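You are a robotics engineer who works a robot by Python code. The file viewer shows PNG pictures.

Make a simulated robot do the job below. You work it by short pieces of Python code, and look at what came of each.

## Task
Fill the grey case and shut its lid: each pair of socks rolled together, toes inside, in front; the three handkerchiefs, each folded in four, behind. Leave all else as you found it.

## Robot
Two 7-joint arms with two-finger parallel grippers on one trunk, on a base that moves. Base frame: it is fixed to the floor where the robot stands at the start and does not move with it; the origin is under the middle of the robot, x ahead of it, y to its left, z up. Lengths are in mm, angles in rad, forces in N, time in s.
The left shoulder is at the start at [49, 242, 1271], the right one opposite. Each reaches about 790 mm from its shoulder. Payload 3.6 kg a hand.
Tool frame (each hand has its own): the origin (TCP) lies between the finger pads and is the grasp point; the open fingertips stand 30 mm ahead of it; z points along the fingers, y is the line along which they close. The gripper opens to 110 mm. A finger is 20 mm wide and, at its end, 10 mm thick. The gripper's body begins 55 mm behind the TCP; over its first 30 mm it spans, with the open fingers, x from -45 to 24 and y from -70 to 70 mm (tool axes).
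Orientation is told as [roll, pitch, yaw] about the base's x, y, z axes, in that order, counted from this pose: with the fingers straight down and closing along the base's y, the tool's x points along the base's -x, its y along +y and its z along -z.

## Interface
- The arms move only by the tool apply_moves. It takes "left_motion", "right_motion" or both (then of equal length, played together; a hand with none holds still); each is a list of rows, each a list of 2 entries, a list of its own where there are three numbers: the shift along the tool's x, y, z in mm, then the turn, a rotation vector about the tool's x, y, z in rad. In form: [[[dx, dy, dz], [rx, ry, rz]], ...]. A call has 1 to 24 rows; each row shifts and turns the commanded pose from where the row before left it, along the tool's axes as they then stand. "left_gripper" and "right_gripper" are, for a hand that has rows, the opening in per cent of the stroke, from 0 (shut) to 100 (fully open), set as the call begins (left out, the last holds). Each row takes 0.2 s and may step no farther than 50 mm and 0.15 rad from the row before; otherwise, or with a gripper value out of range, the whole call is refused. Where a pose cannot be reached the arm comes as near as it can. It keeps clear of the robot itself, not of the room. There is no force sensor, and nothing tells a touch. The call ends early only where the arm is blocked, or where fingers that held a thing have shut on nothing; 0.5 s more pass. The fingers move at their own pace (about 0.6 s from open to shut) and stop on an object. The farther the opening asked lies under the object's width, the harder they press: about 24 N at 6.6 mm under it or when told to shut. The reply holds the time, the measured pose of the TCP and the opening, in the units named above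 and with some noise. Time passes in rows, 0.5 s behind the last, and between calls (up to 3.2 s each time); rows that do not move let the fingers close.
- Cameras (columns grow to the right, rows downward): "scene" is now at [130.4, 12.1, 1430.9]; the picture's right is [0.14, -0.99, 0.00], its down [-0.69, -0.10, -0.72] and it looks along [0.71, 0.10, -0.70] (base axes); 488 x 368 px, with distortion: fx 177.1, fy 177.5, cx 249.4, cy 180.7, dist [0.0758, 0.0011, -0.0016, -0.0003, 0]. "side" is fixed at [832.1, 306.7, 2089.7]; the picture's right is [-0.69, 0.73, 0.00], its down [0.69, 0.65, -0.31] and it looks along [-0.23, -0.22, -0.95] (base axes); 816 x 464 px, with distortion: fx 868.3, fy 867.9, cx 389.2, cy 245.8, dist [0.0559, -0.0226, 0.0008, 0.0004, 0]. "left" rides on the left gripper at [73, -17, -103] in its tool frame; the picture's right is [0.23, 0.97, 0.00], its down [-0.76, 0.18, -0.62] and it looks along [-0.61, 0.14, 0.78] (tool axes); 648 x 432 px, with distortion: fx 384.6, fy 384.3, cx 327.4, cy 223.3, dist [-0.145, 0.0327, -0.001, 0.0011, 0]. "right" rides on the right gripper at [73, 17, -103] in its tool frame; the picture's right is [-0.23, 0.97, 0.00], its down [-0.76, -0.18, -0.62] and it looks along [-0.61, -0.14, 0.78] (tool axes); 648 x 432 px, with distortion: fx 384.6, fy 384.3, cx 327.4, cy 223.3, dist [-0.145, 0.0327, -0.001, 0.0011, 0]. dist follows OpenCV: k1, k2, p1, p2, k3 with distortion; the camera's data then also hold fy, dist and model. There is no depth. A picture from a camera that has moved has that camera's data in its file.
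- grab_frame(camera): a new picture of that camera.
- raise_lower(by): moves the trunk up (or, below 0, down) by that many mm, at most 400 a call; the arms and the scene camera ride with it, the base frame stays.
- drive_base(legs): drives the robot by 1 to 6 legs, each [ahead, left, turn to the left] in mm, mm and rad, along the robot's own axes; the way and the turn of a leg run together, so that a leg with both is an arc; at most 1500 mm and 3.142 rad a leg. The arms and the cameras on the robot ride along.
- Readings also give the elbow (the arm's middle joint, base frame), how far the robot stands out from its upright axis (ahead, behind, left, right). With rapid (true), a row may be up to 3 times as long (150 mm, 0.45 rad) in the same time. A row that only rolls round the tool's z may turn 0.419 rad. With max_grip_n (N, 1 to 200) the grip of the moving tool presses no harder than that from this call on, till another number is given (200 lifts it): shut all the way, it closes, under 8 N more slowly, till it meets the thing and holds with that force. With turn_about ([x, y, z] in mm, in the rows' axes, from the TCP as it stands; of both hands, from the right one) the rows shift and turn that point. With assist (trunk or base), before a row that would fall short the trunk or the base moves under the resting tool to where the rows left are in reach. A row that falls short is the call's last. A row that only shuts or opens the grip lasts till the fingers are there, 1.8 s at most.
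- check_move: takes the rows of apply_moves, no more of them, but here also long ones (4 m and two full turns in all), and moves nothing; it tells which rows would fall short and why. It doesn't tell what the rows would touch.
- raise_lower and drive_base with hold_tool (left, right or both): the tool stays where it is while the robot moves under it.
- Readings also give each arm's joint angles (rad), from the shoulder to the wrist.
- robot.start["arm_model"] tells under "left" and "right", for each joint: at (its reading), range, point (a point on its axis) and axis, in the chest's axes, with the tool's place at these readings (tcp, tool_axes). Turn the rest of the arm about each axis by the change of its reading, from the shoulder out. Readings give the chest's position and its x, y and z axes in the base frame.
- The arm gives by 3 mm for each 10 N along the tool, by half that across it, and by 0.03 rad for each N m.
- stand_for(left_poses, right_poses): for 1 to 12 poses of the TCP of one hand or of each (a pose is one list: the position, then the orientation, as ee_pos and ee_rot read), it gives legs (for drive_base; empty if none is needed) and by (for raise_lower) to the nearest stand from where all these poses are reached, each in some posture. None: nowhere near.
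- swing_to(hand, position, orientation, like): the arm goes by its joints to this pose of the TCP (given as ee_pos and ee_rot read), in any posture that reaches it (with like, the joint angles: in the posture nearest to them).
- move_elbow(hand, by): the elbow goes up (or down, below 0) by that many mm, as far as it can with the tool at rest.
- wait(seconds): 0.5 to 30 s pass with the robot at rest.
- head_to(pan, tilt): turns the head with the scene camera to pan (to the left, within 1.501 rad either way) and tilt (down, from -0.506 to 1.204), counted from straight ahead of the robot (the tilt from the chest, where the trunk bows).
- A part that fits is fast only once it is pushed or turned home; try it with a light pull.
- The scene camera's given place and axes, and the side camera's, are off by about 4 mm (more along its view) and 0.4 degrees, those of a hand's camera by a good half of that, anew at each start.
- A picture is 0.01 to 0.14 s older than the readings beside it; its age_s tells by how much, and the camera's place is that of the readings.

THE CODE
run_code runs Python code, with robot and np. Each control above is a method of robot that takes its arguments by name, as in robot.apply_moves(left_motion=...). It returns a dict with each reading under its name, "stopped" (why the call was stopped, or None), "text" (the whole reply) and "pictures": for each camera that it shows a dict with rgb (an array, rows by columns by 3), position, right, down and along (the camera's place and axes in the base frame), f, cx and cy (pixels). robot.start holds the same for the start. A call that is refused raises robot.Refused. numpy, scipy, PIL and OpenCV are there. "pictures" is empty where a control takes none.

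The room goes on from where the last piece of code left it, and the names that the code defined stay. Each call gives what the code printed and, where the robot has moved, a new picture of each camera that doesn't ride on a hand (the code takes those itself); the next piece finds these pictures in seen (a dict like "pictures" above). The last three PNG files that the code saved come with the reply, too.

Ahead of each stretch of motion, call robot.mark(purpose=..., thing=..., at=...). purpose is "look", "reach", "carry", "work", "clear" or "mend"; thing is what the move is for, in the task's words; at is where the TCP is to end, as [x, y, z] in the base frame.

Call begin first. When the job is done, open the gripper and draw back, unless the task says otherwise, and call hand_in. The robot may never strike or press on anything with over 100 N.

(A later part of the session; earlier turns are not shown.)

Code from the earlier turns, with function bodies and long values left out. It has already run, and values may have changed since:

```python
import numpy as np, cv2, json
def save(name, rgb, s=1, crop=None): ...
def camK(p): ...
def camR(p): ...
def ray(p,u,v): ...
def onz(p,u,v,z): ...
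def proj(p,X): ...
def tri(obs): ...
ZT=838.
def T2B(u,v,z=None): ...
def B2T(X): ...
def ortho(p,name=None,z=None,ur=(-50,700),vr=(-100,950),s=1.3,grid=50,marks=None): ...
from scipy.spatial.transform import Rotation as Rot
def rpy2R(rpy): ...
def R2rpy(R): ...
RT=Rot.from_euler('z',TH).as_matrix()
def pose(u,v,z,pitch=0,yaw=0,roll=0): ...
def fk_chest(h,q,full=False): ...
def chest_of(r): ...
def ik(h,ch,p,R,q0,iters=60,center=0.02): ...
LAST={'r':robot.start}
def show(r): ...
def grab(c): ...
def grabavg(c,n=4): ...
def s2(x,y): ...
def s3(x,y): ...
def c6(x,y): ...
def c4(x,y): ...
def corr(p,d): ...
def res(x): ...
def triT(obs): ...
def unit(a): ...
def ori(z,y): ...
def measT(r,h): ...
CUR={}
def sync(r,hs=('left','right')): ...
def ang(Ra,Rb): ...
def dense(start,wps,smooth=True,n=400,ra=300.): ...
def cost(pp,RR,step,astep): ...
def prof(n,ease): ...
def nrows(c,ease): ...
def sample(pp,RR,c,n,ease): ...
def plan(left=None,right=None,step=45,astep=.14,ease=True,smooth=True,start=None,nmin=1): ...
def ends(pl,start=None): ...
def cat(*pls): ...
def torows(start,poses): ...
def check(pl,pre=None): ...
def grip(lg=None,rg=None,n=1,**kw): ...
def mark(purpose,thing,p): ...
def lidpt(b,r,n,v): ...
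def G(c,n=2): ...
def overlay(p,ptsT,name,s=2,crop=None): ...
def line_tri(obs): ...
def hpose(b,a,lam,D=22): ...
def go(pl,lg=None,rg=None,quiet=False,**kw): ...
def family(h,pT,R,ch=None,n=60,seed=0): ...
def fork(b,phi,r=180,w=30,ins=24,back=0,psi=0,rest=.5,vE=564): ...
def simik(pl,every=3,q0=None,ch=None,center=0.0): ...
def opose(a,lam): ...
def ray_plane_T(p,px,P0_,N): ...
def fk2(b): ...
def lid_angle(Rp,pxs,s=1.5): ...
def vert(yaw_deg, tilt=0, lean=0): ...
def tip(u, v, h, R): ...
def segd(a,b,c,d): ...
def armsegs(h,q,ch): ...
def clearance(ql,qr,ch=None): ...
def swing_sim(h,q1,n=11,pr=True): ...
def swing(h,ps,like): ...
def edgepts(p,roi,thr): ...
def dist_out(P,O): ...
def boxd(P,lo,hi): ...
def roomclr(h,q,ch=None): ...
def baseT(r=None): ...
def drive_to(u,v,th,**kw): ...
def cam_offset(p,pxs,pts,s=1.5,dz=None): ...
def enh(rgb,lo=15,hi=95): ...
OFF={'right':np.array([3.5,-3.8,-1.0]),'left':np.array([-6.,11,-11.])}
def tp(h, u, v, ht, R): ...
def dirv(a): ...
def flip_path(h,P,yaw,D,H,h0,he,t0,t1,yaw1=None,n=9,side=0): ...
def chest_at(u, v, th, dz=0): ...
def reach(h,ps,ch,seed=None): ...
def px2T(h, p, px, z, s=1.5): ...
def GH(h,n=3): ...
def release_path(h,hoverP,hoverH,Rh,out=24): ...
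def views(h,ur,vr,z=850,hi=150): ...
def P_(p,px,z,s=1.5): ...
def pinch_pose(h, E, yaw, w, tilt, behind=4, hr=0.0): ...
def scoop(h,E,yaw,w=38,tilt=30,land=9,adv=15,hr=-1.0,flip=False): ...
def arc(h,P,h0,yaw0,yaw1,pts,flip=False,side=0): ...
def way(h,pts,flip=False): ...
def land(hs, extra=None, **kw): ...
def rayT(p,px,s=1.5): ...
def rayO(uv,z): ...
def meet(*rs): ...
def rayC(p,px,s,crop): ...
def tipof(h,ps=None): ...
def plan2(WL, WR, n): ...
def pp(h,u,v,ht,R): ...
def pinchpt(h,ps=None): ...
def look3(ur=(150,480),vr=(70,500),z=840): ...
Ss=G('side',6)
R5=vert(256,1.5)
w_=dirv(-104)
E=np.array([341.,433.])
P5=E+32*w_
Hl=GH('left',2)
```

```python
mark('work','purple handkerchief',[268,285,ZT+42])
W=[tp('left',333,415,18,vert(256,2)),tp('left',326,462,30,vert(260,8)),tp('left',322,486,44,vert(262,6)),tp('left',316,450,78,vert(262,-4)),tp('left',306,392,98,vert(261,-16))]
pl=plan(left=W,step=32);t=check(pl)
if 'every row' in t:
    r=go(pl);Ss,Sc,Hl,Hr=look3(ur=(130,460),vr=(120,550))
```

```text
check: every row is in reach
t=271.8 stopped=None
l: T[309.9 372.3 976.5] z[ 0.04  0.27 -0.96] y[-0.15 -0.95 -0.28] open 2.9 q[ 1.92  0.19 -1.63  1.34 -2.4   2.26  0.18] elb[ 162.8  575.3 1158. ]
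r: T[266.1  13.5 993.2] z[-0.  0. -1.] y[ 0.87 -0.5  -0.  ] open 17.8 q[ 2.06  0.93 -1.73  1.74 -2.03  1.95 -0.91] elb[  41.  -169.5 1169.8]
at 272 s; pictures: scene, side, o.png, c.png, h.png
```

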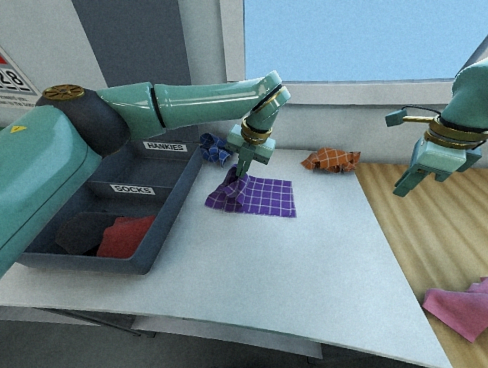

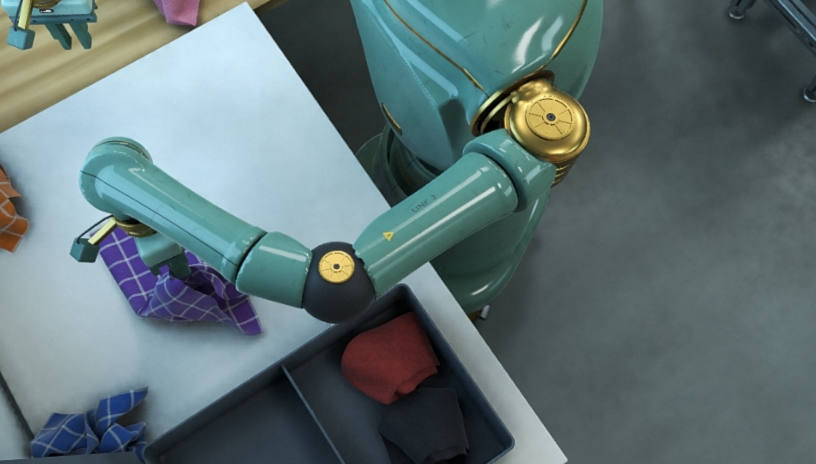

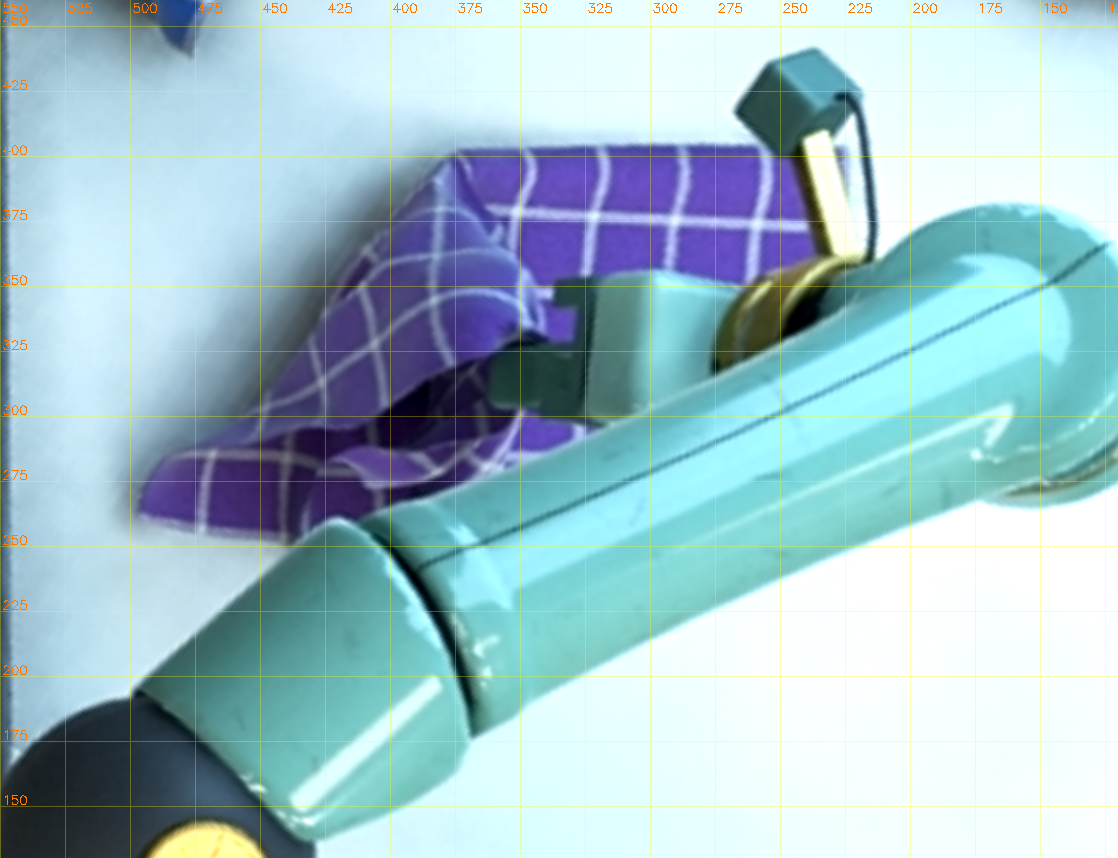

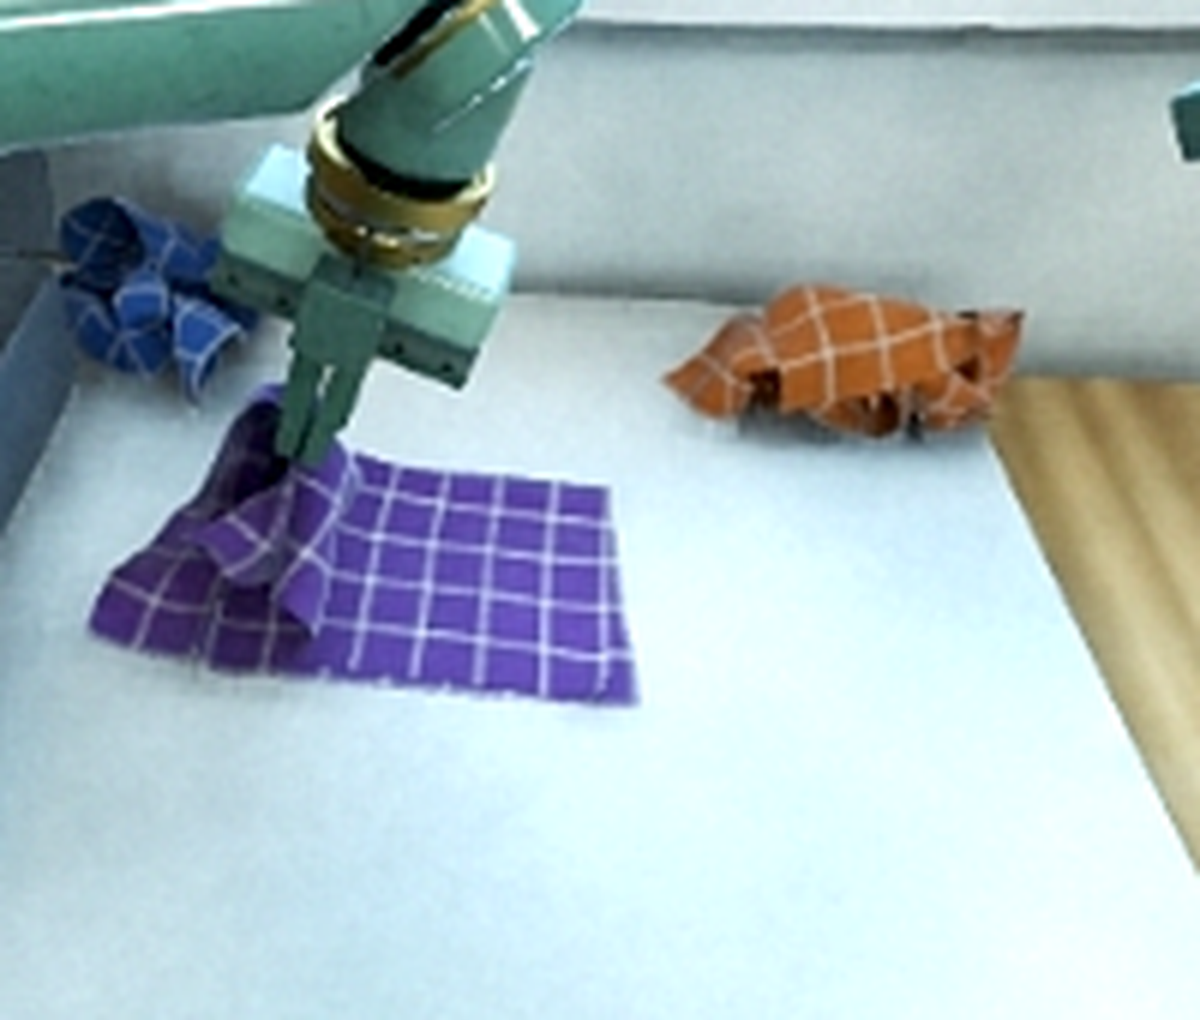

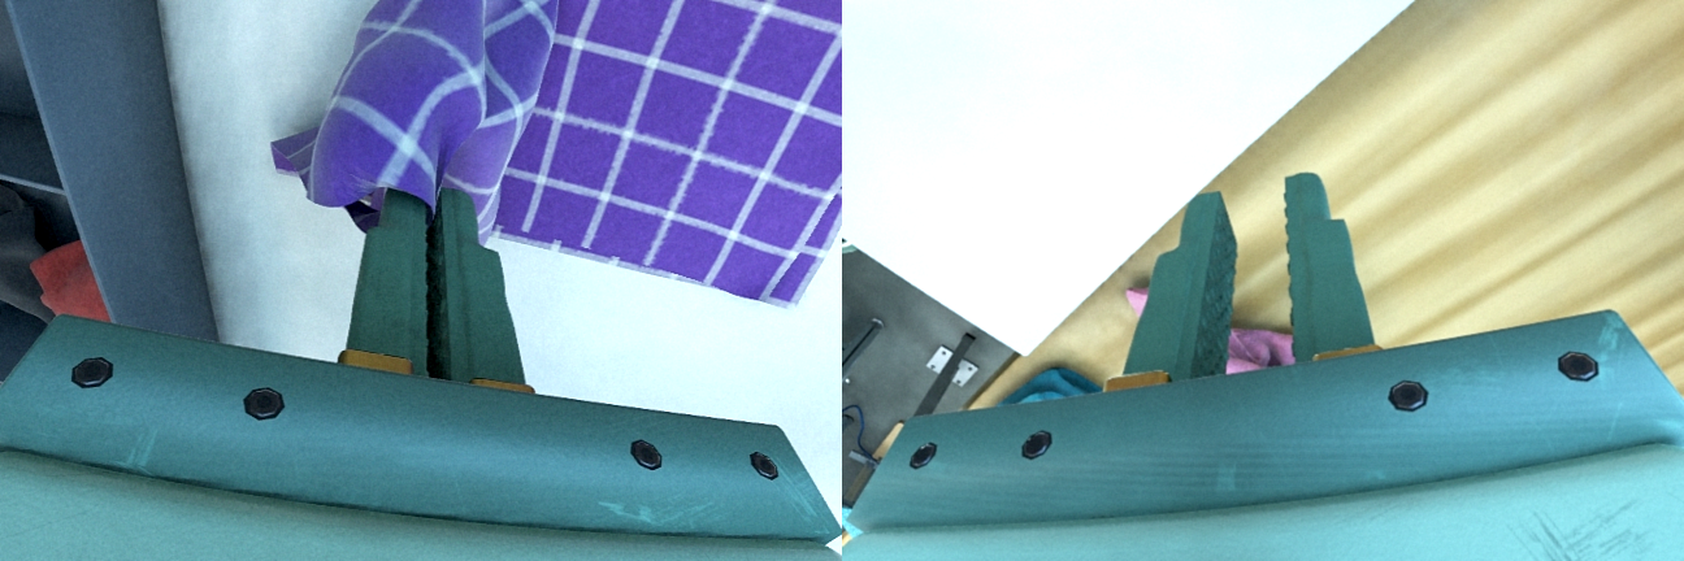

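```python
mark('mend','purple handkerchief',[322,478,ZT+40])
W=[tp('left',314,435,76,vert(264,-6)),tp('left',321,470,40,vert(268,3)),tp('left',323,478,10,vert(269,5))]
pl=plan(left=W,step=32);t=check(pl)
if 'every row' in t:
    go(pl,quiet=True)
    pl=plan(left=[tp('left',323,482,16,vert(269,4)),tp('left',323,500,38,vert(269,2)),tp('left',324,503,58,vert(269,1))],step=18)
    r=go(pl,lg=24)
    Hl=GH('left',3);save('r.png',enh(Hl['rgb'],10,200),1.5)
    He=dict(Hl);He['rgb']=enh(Hl['rgb'],10,200);ortho(He,'o.png',z=841,ur=(220,430),vr=(380,560),s=4,grid=25)
    Sc=G('scene',4);save('c.png',enh(Sc['rgb'],10,200),9,(180,150,320,250))
```

```text
check: every row is in reach
t=275.3 stopped=None
l: T[329.4 492.5 938.2] z[ 0.   -0.02 -1.  ] y[-0.02 -1.    0.02] open 23.9 q[ 1.71  0.62 -1.42  1.5  -2.3   2.03  0.21] elb[ 126.3  703.3 1101.9]
r: T[266.   13.6 993.3] z[-0.    0.01 -1.  ] y[ 0.87 -0.5  -0.  ] open 17.8 q[ 2.06  0.93 -1.73  1.74 -2.03  1.95 -0.91] elb[  39.9 -169.7 1170. ]
at 275 s; pictures: scene, side, r.png, o.png, c.png
```

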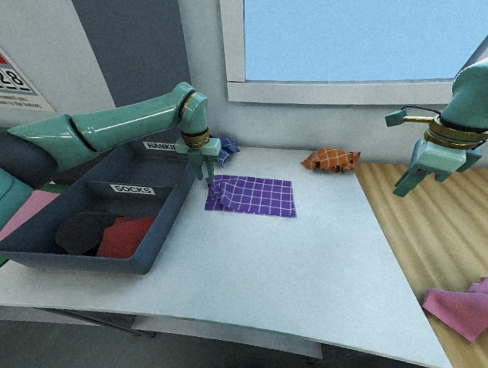

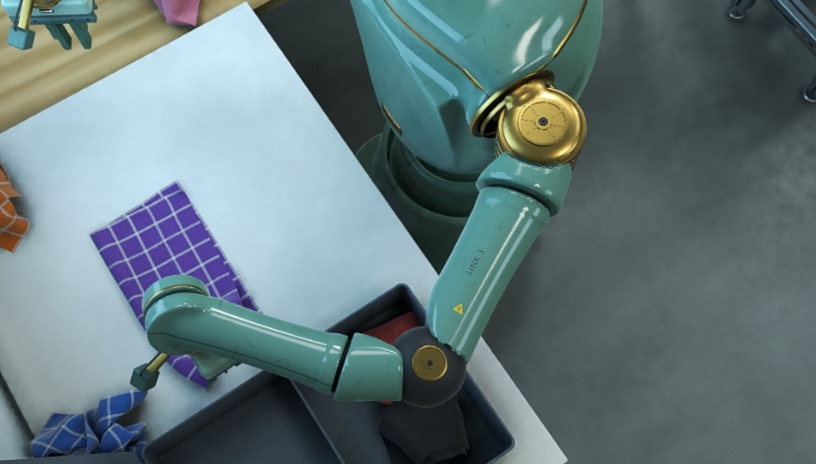

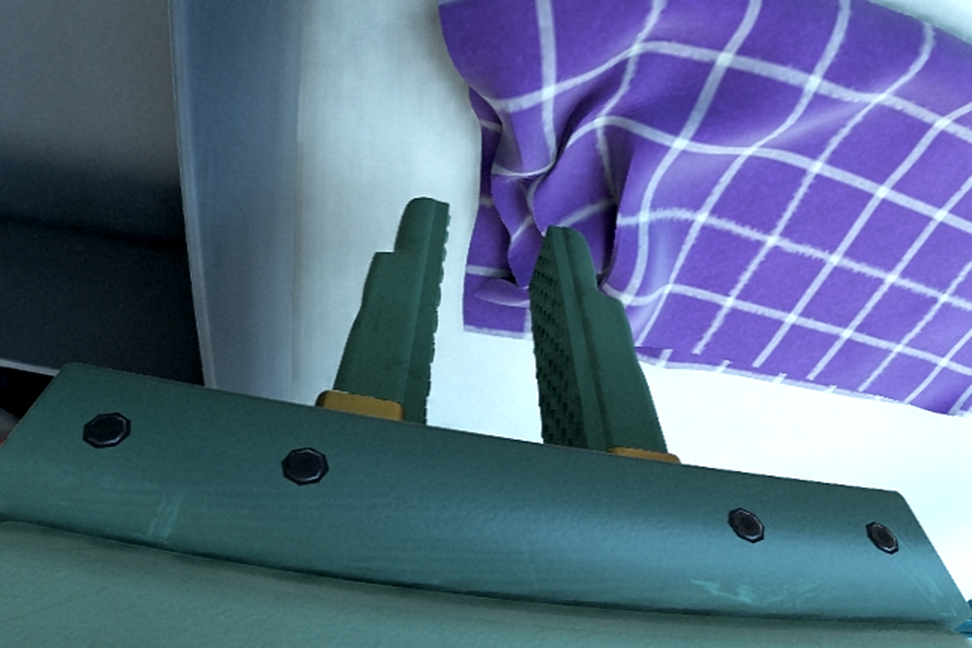

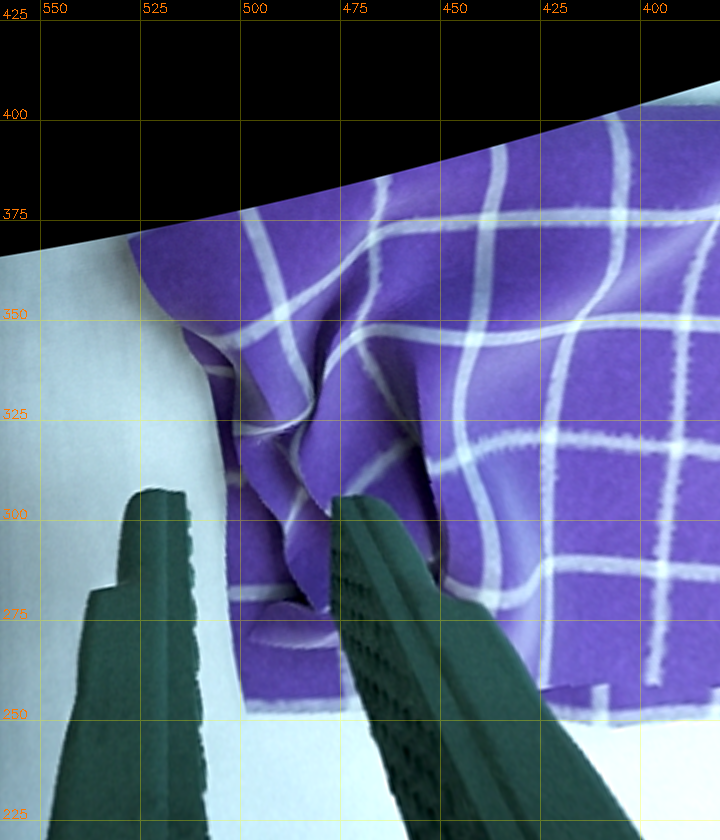

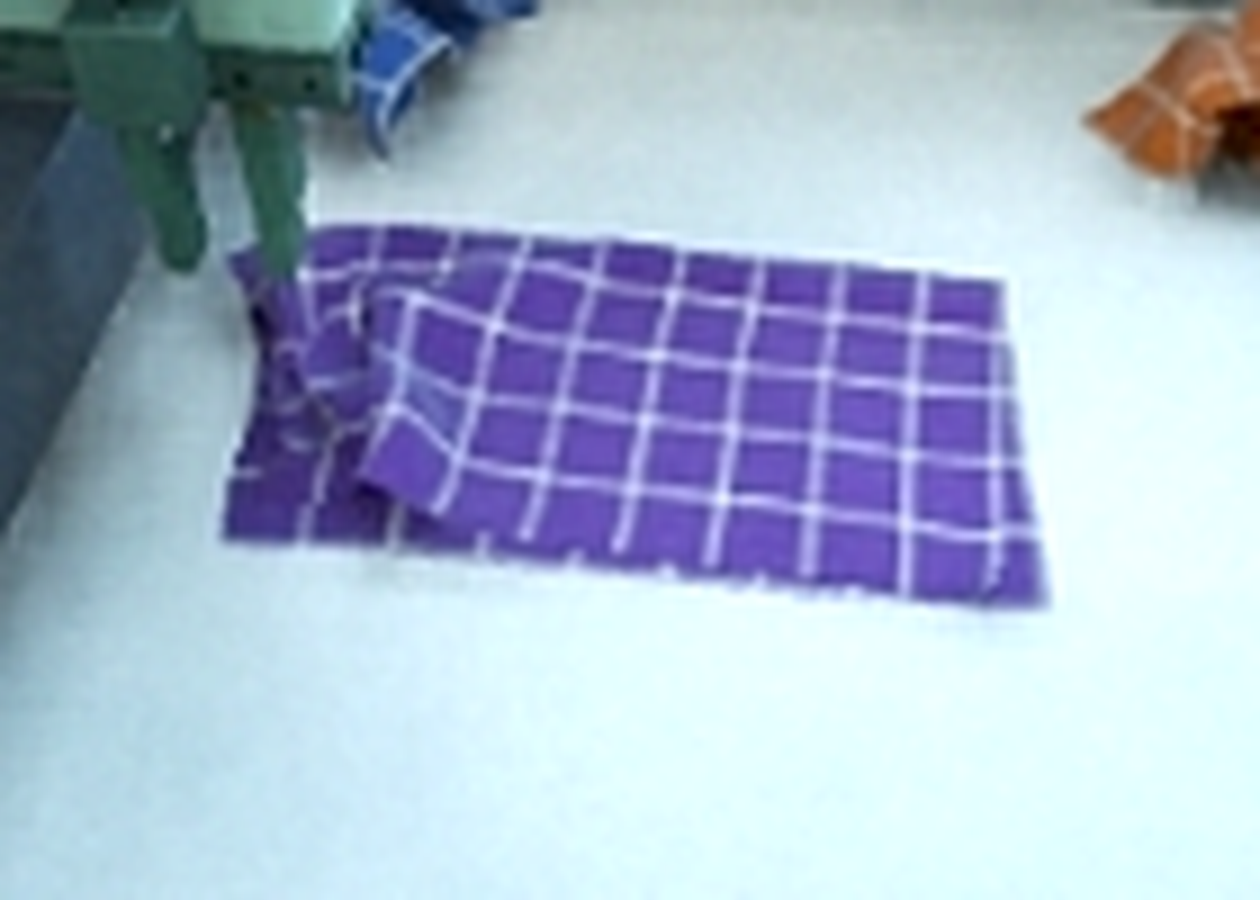

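```python
Ss=G('side',10);Se=dict(Ss);Se['rgb']=enh(Ss['rgb'],10,190);ortho(Se,'o.png',z=839.5,ur=(225,425),vr=(195,335),s=6,grid=25)
ch=chest_of(LAST['r'])
qr=LAST['r']['right_joint angles'];ql=LAST['r']['left_joint angles']
for yaw,lean in [(80,0),(70,0),(80,8),(60,0)]:print(reach('right',tp('right',388,243,0,vert(yaw,0,lean)),ch,seed=qr))
print(reach('left',tp('left',266,245,0,vert(270,0,0)),ch,seed=ql))
print(reach('left',tp('left',266,245,25,vert(255,0,35)),ch,seed=ql))
```

```text
r [384. 247. 869.] err 0.0 0.00 q[ 1.8   0.04 -1.87  0.82 -1.84  1.63 -2.72] elb[ 156.   78. 1113.]
r [384. 247. 869.] err 0.0 0.00 q[ 1.79  0.04 -1.86  0.82 -1.85  1.63 -2.54] elb[ 156.   77. 1112.]
r [389. 246. 869.] err 0.2 0.10 q[ 1.74 -0.15 -1.93  0.37 -1.75  1.84 -2.98] elb[ 148.  135. 1095.]
r [384. 247. 869.] err 0.0 0.00 q[ 1.79  0.04 -1.85  0.82 -1.87  1.64 -2.37] elb[ 156.   77. 1111.]
l [271. 233. 880.] err 0.0 0.00 q[ 1.75 -0.05 -1.68  1.21 -2.11  1.75  0.74] elb[ 161.  499. 1103.]
l [254. 237. 900.] err 0.0 0.00 q[ 1.91  0.07 -1.9   1.81 -2.59  1.47  1.27] elb[ 164.  539. 1149.]
at 275 s; pictures: o.png
```

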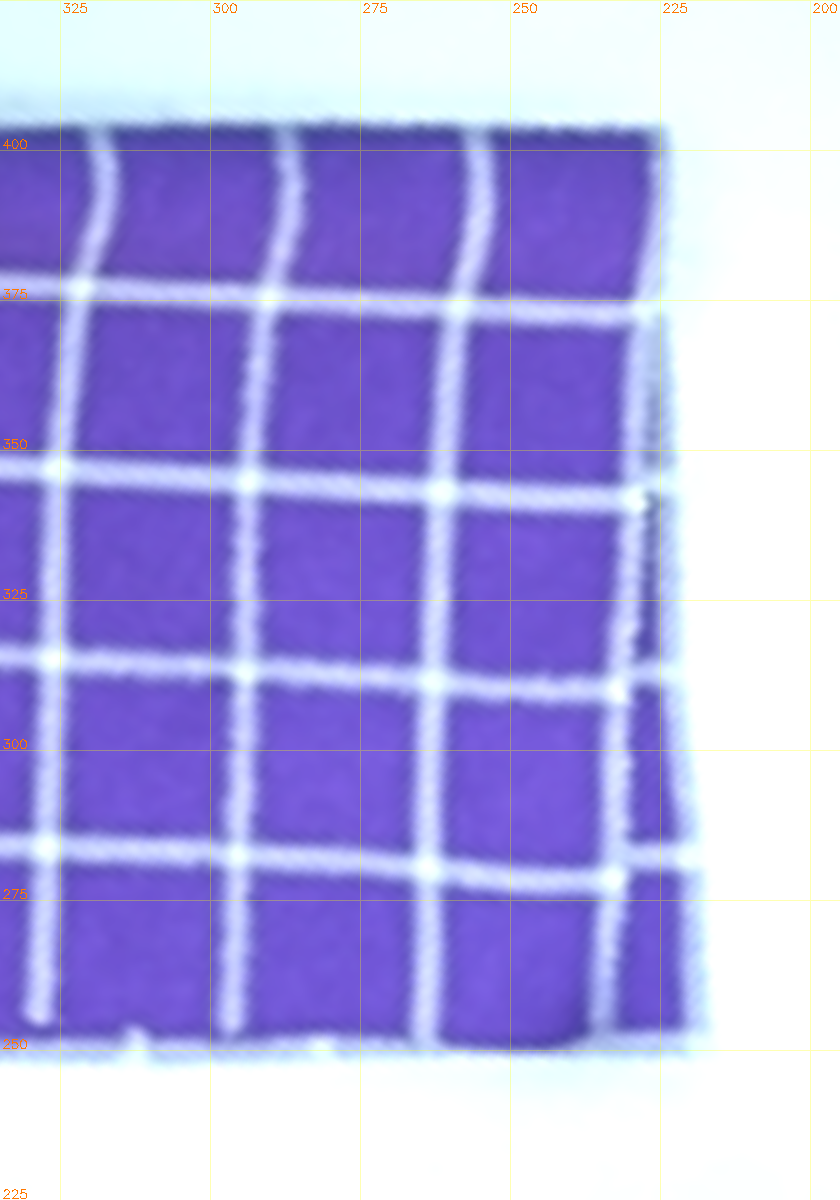

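```python
OFF['left']=np.array([-1.,13,-11.5])
PA=np.array([263.,246.]);RA=vert(270,-1.3)
mark('reach','purple handkerchief',[*PA,ZT+29])
pl=plan(left=[tp('left',295,380,70,vert(270)),tp('left',*PA,48,RA)],right=[tp('right',385,85,85,vert(45,8))],step=45)
t=check(pl)
def minclr(pl):
    r=LAST['r'];ch=chest_of(r);q={h:np.array(r[h+'_joint angles']) for h in('left','right')};out=[]
    for i in range(len(next(iter(pl.values())))):
        for h in pl:q[h]=ik(h,ch,T2B(*pl[h][i][0]),RT@pl[h][i][1],q[h],iters=25,center=0)[0]
        out.append(round(clearance(q['left'],q['right'])))
    print('clearance',out,'q',q['left'].round(2),q['right'].round(2))
minclr(pl)
if 'every row' in t:
    r=go(pl,lg=36,rg=34)
    Hl=GH('left',3);save('r.png',enh(Hl['rgb'],10,200),1.5)
    He=dict(Hl);He['rgb']=enh(Hl['rgb'],10,200);ortho(He,'o.png',z=839.5,ur=(200,340),vr=(180,335),s=6,grid=25)
```

```text
check: every row is in reach
clearance [343, 309, 275, 241, 209, 178, 148, 120, 95, 74, 66] q [ 1.7  -0.06 -1.45  1.24 -2.41  2.08  0.6 ] [ 1.94  0.58 -1.76  1.27 -1.89  1.64 -2.2 ]
t=278.2 stopped=None
l: T[264.  232.8 927.6] z[-0.    0.02 -1.  ] y[ 0.   -1.   -0.02] open 35.9 q[ 1.7  -0.05 -1.44  1.24 -2.4   2.08  0.61] elb[ 159.9  499.2 1094.9]
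r: T[377.9  85.4 953.1] z[ 0.1   0.1  -0.99] y[0.7  0.7  0.14] open 33.7 q[ 1.94  0.59 -1.76  1.28 -1.89  1.64 -2.19] elb[ 112.1  -86.  1154. ]
at 278 s; pictures: scene, side, r.png, o.png
```

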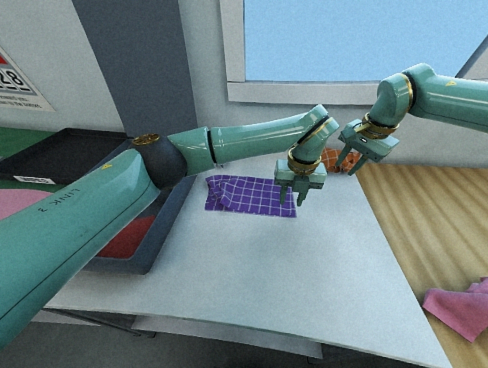

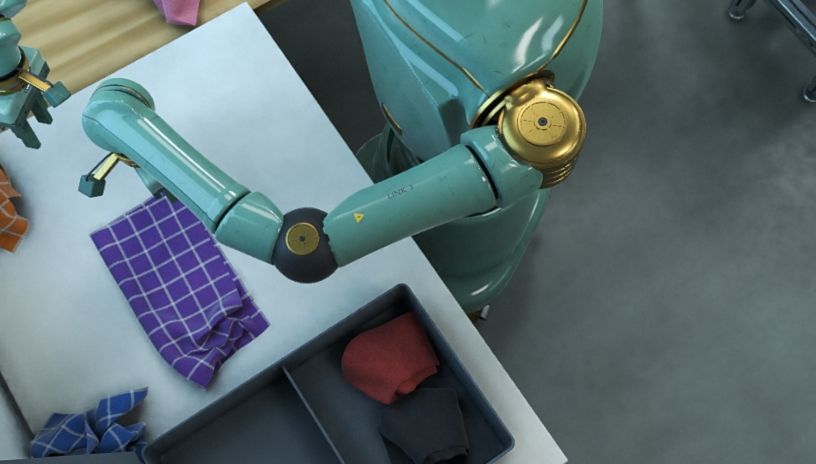

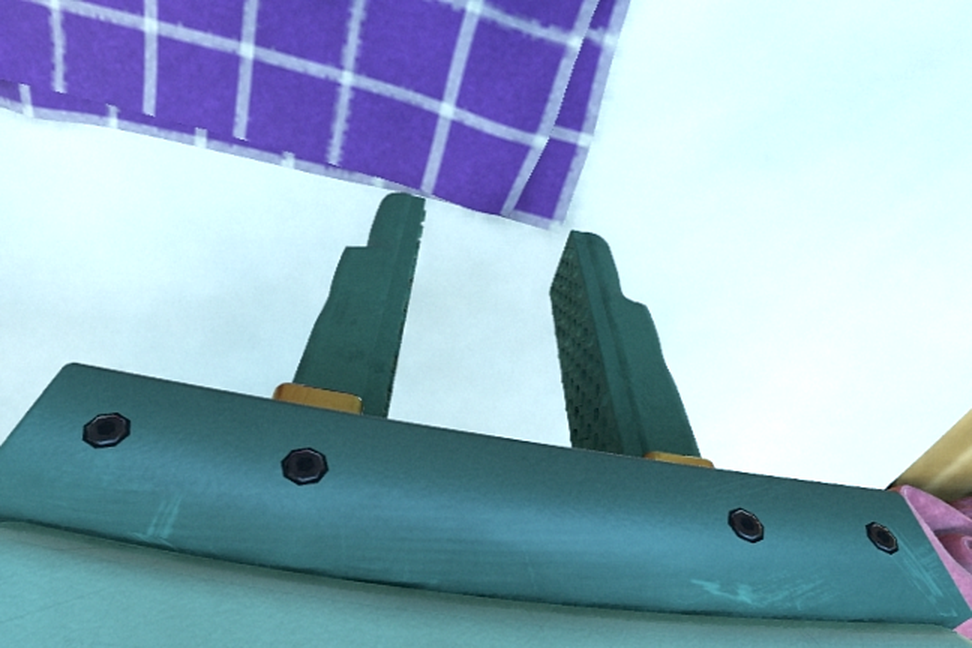

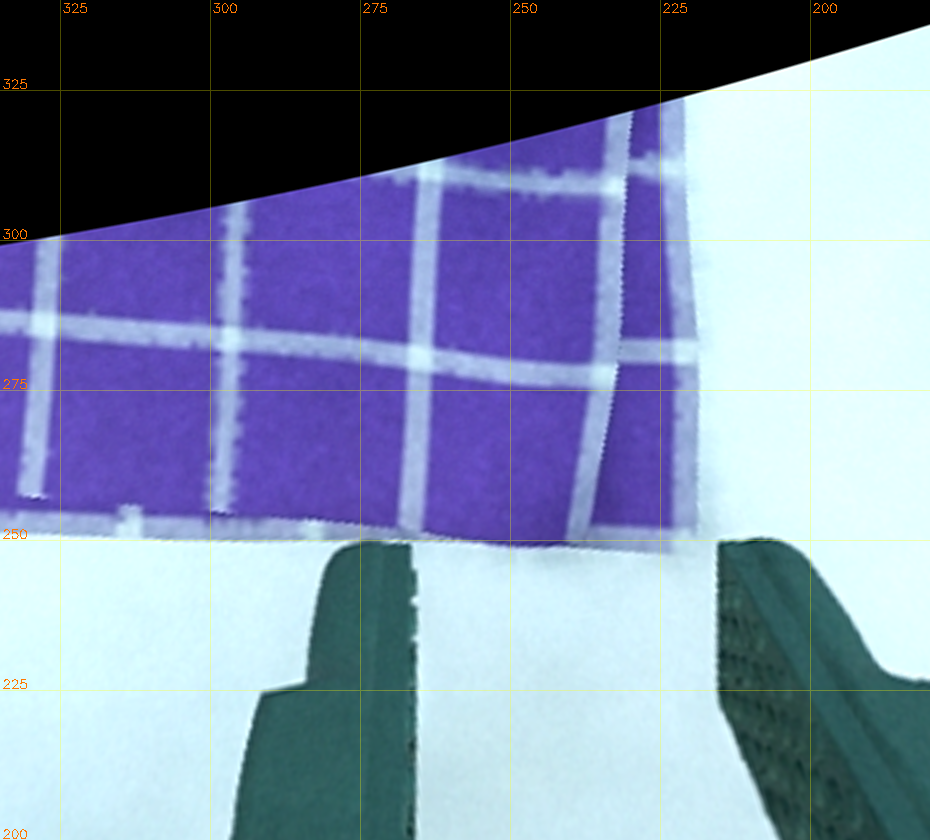

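```python
PA=np.array([264.,247.5])
dd=land({'left':(PA,RA,-2.0)})
Hl0=GH('left',1)
if 1.8<dd['left']<5:
    r=grip(lg=0,n=2)
Hl=GH('left',2);save('r.png',np.hstack([enh(Hl0['rgb'],10,200)[:330,130:520],enh(Hl['rgb'],10,200)[:330,130:520]]),2)
```

```text
dev left [ 0.4 -0.2  3.4] 0.012
press {'left': 3.4}
t=284.7 stopped=None
l: T[265.3 233.9 880.4] z[ 0.    0.02 -1.  ] y[ 0.   -1.   -0.02] open 1.8 q[ 1.59 -0.05 -1.46  1.23 -2.47  2.01  0.62] elb[ 156.9  499.6 1061.9]
r: T[377.7  85.3 953.4] z[ 0.1   0.1  -0.99] y[0.7  0.7  0.14] open 33.7 q[ 1.94  0.59 -1.76  1.28 -1.89  1.64 -2.19] elb[ 112.1  -86.  1154. ]
  dev left [0.3 0.1 2.9] 0.007
at 285 s; pictures: scene, side, r.png
```

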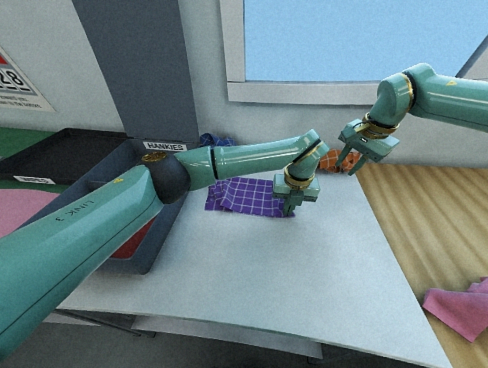

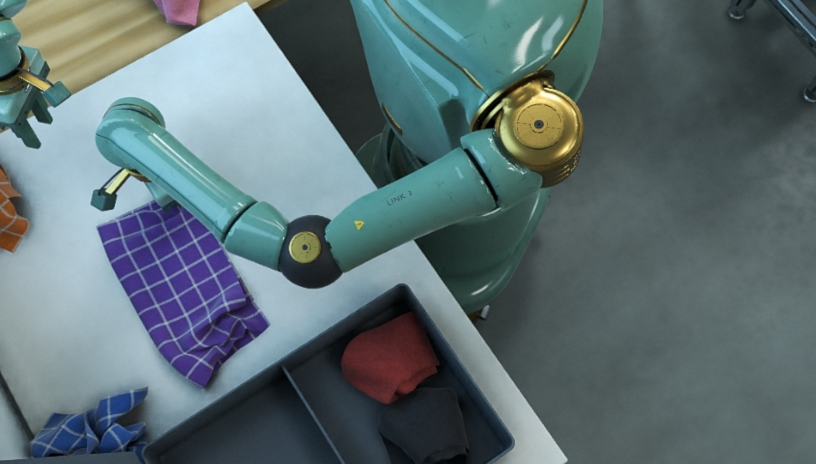

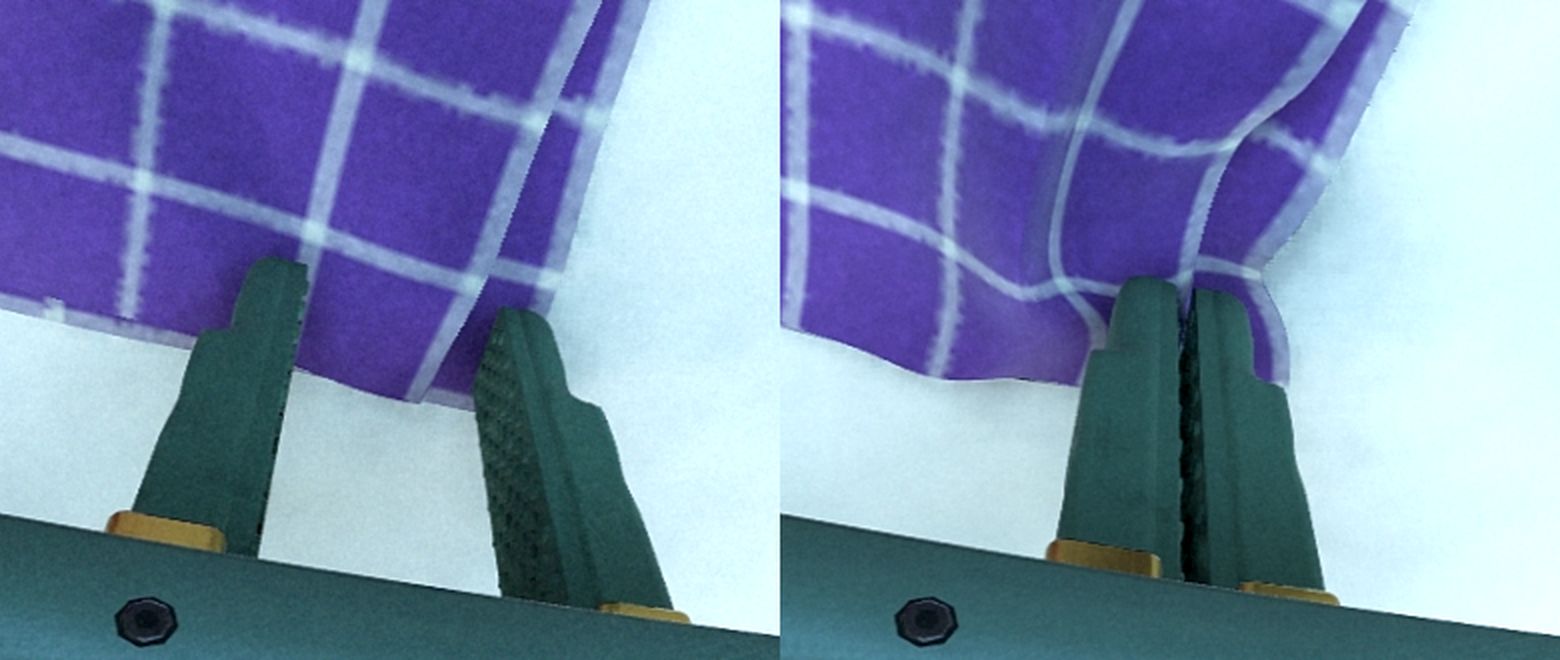

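```python
def rotdev(r,h):
    m=measT(r,h);return np.degrees(Rot.from_matrix(CUR[h][1].T@m[1]).as_rotvec()).round(2)
print(rotdev(LAST['r'],'left'))
mark('mend','purple handkerchief',[264,256,ZT+29])
RA=vert(270,0)
r=go({'left':[tp('left',264,247.5,6,RA),tp('left',264,250,20,RA),tp('left',264,255,24,RA)]},lg=12,quiet=True);print(rotdev(r,'left'))
Hl=GH('left',3);save('r.png',enh(Hl['rgb'],10,200),1.5)
He=dict(Hl);He['rgb']=enh(Hl['rgb'],10,200);ortho(He,'o.png',z=839.5,ur=(200,340),vr=(180,335),s=6,grid=25)
```

```text
[-0.21  0.28 -0.14]
[-0.   -0.11 -0.02]
at 286 s; pictures: scene, side, r.png, o.png
```

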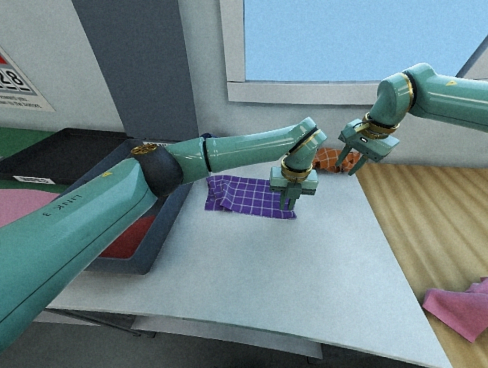

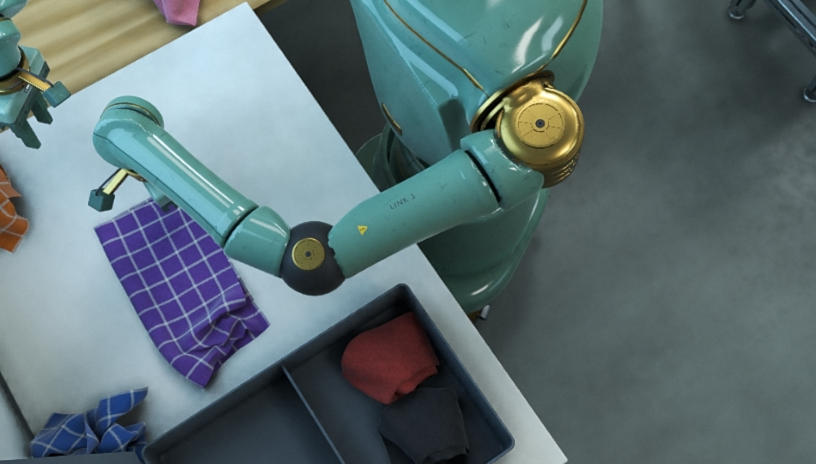

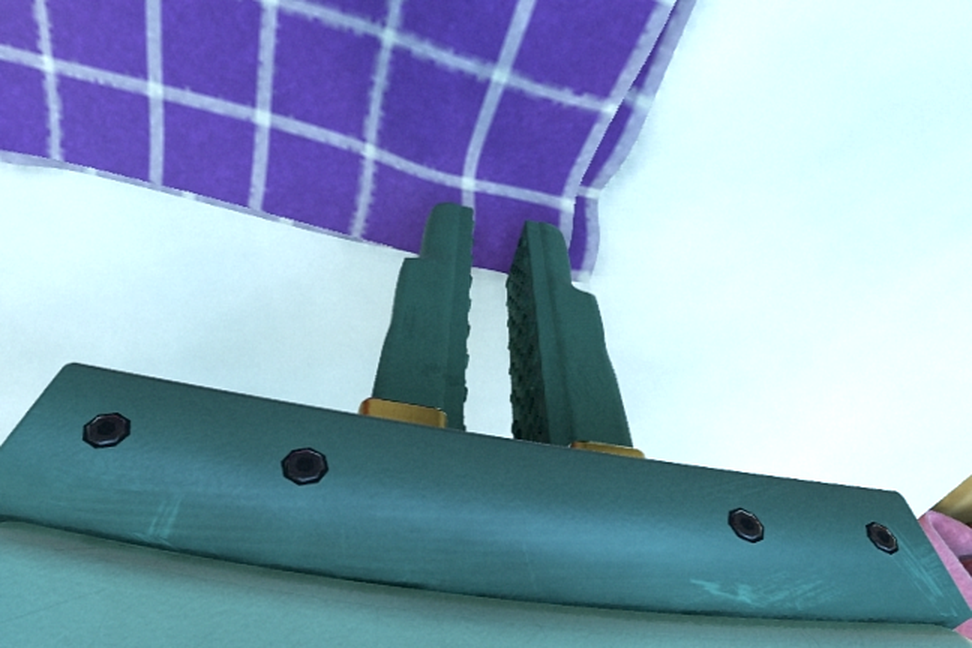

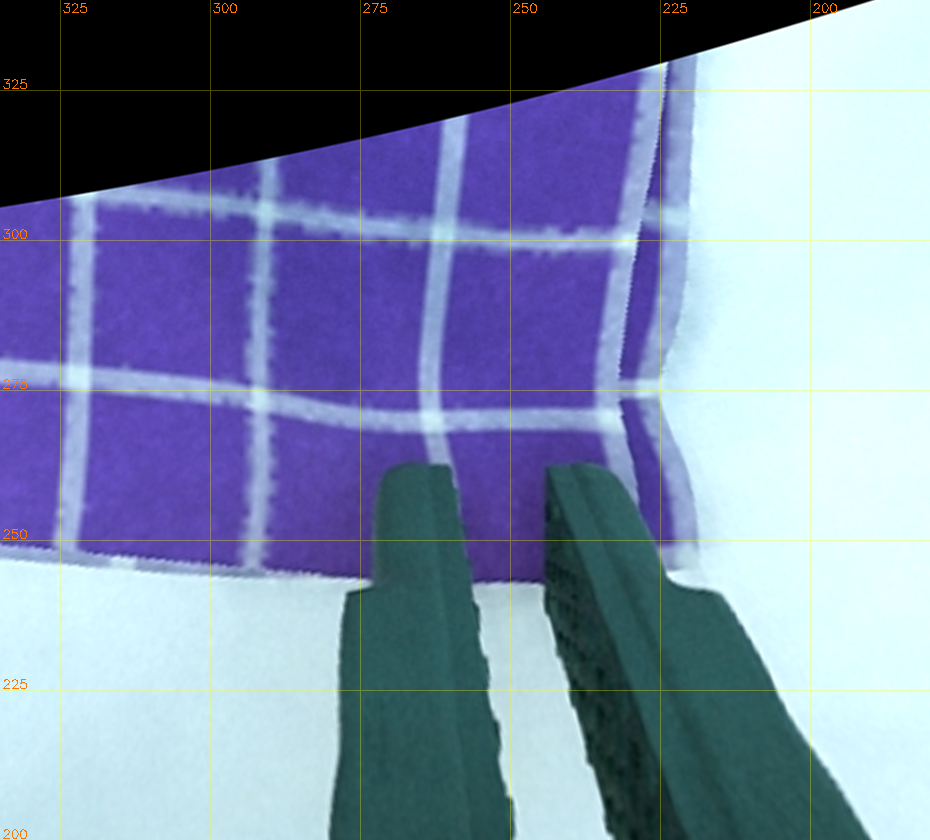

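```python
PA=np.array([258.,260.]);tl=0.6
r=go({'left':[tp('left',*PA,22,vert(270,tl)),tp('left',*PA,10,vert(270,tl)),tp('left',*PA,1,vert(270,tl)),tp('left',*PA,-4.5,vert(270,tl))]},lg=38,quiet=True)
print(rotdev(r,'left'))
Hl=GH('left',2);save('r.png',enh(Hl['rgb'],10,200)[:330,130:520],2.5)
```

```text
dev left [ 0.3 -0.1  5.7] 0.008
[-0.37  0.23 -0.13]
at 287 s; pictures: scene, side, r.png
```

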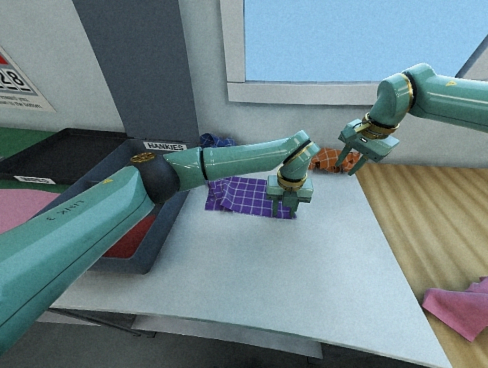

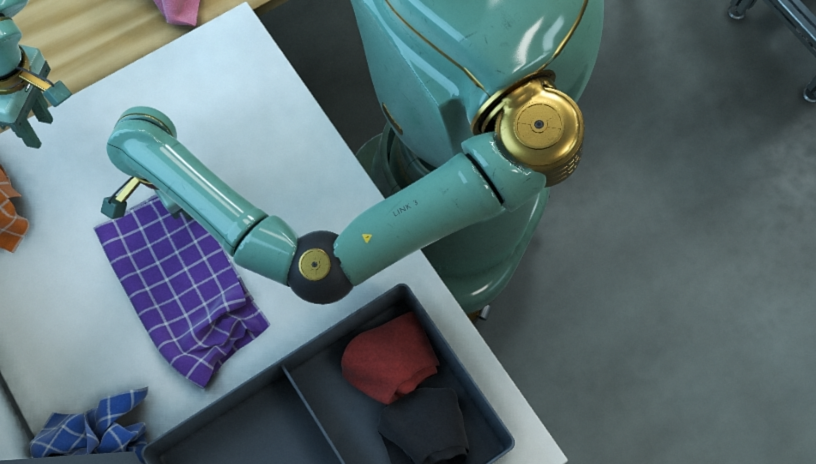

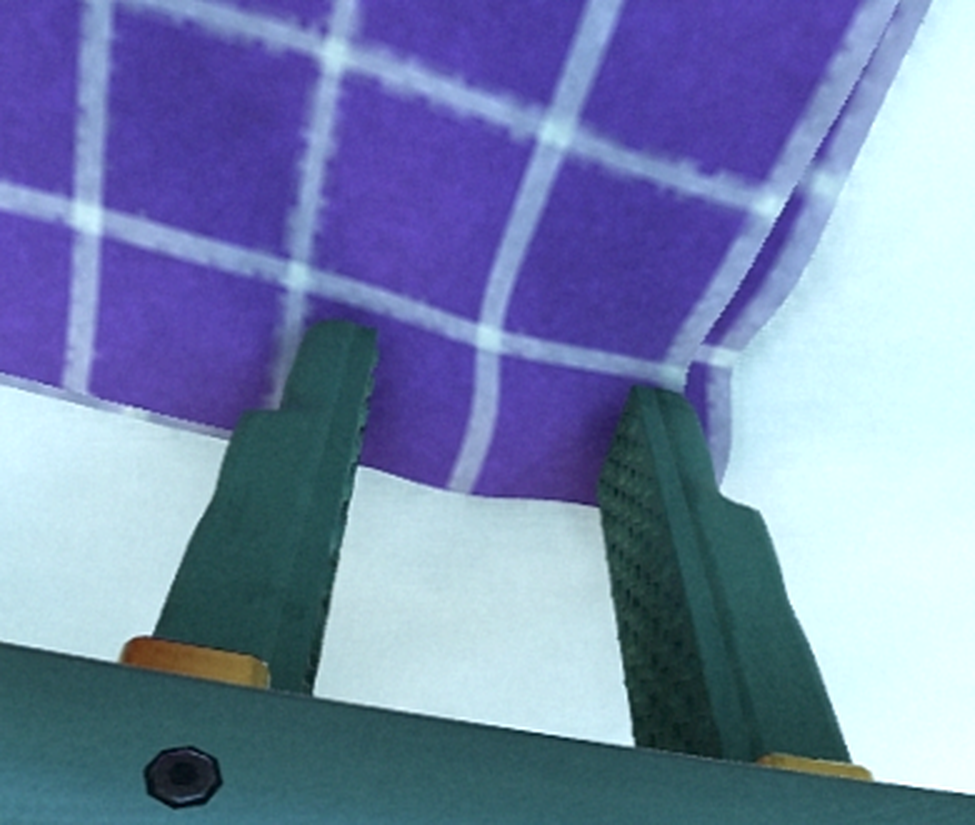

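```python
RA=vert(270,1.0)
r=go({'left':[tp('left',*PA,-4.5,RA)]*3},lg=0);print(rotdev(r,'left'))
Hl=GH('left',2);save('r.png',enh(Hl['rgb'],10,200)[:330,130:520],2.5)
Sc=G('scene',4);save('c.png',enh(Sc['rgb'],10,200),9,(190,150,330,250))
```

```text
t=288.0 stopped=None
l: T[258.8 247.  880.6] z[ 0.01 -0.02 -1.  ] y[-0.01 -1.    0.02] open 2.8 q[ 1.57  0.02 -1.44  1.35 -2.46  1.98  0.66] elb[ 158.   523.4 1056.1]
r: T[377.5  85.3 953.6] z[ 0.1   0.1  -0.99] y[0.7  0.7  0.14] open 33.7 q[ 1.94  0.59 -1.76  1.28 -1.89  1.64 -2.19] elb[ 112.3  -86.2 1154.3]
  dev left [-0.2 -0.5  5.6] 0.013
[-0.32  0.57  0.33]
at 288 s; pictures: scene, side, r.png, c.png
```

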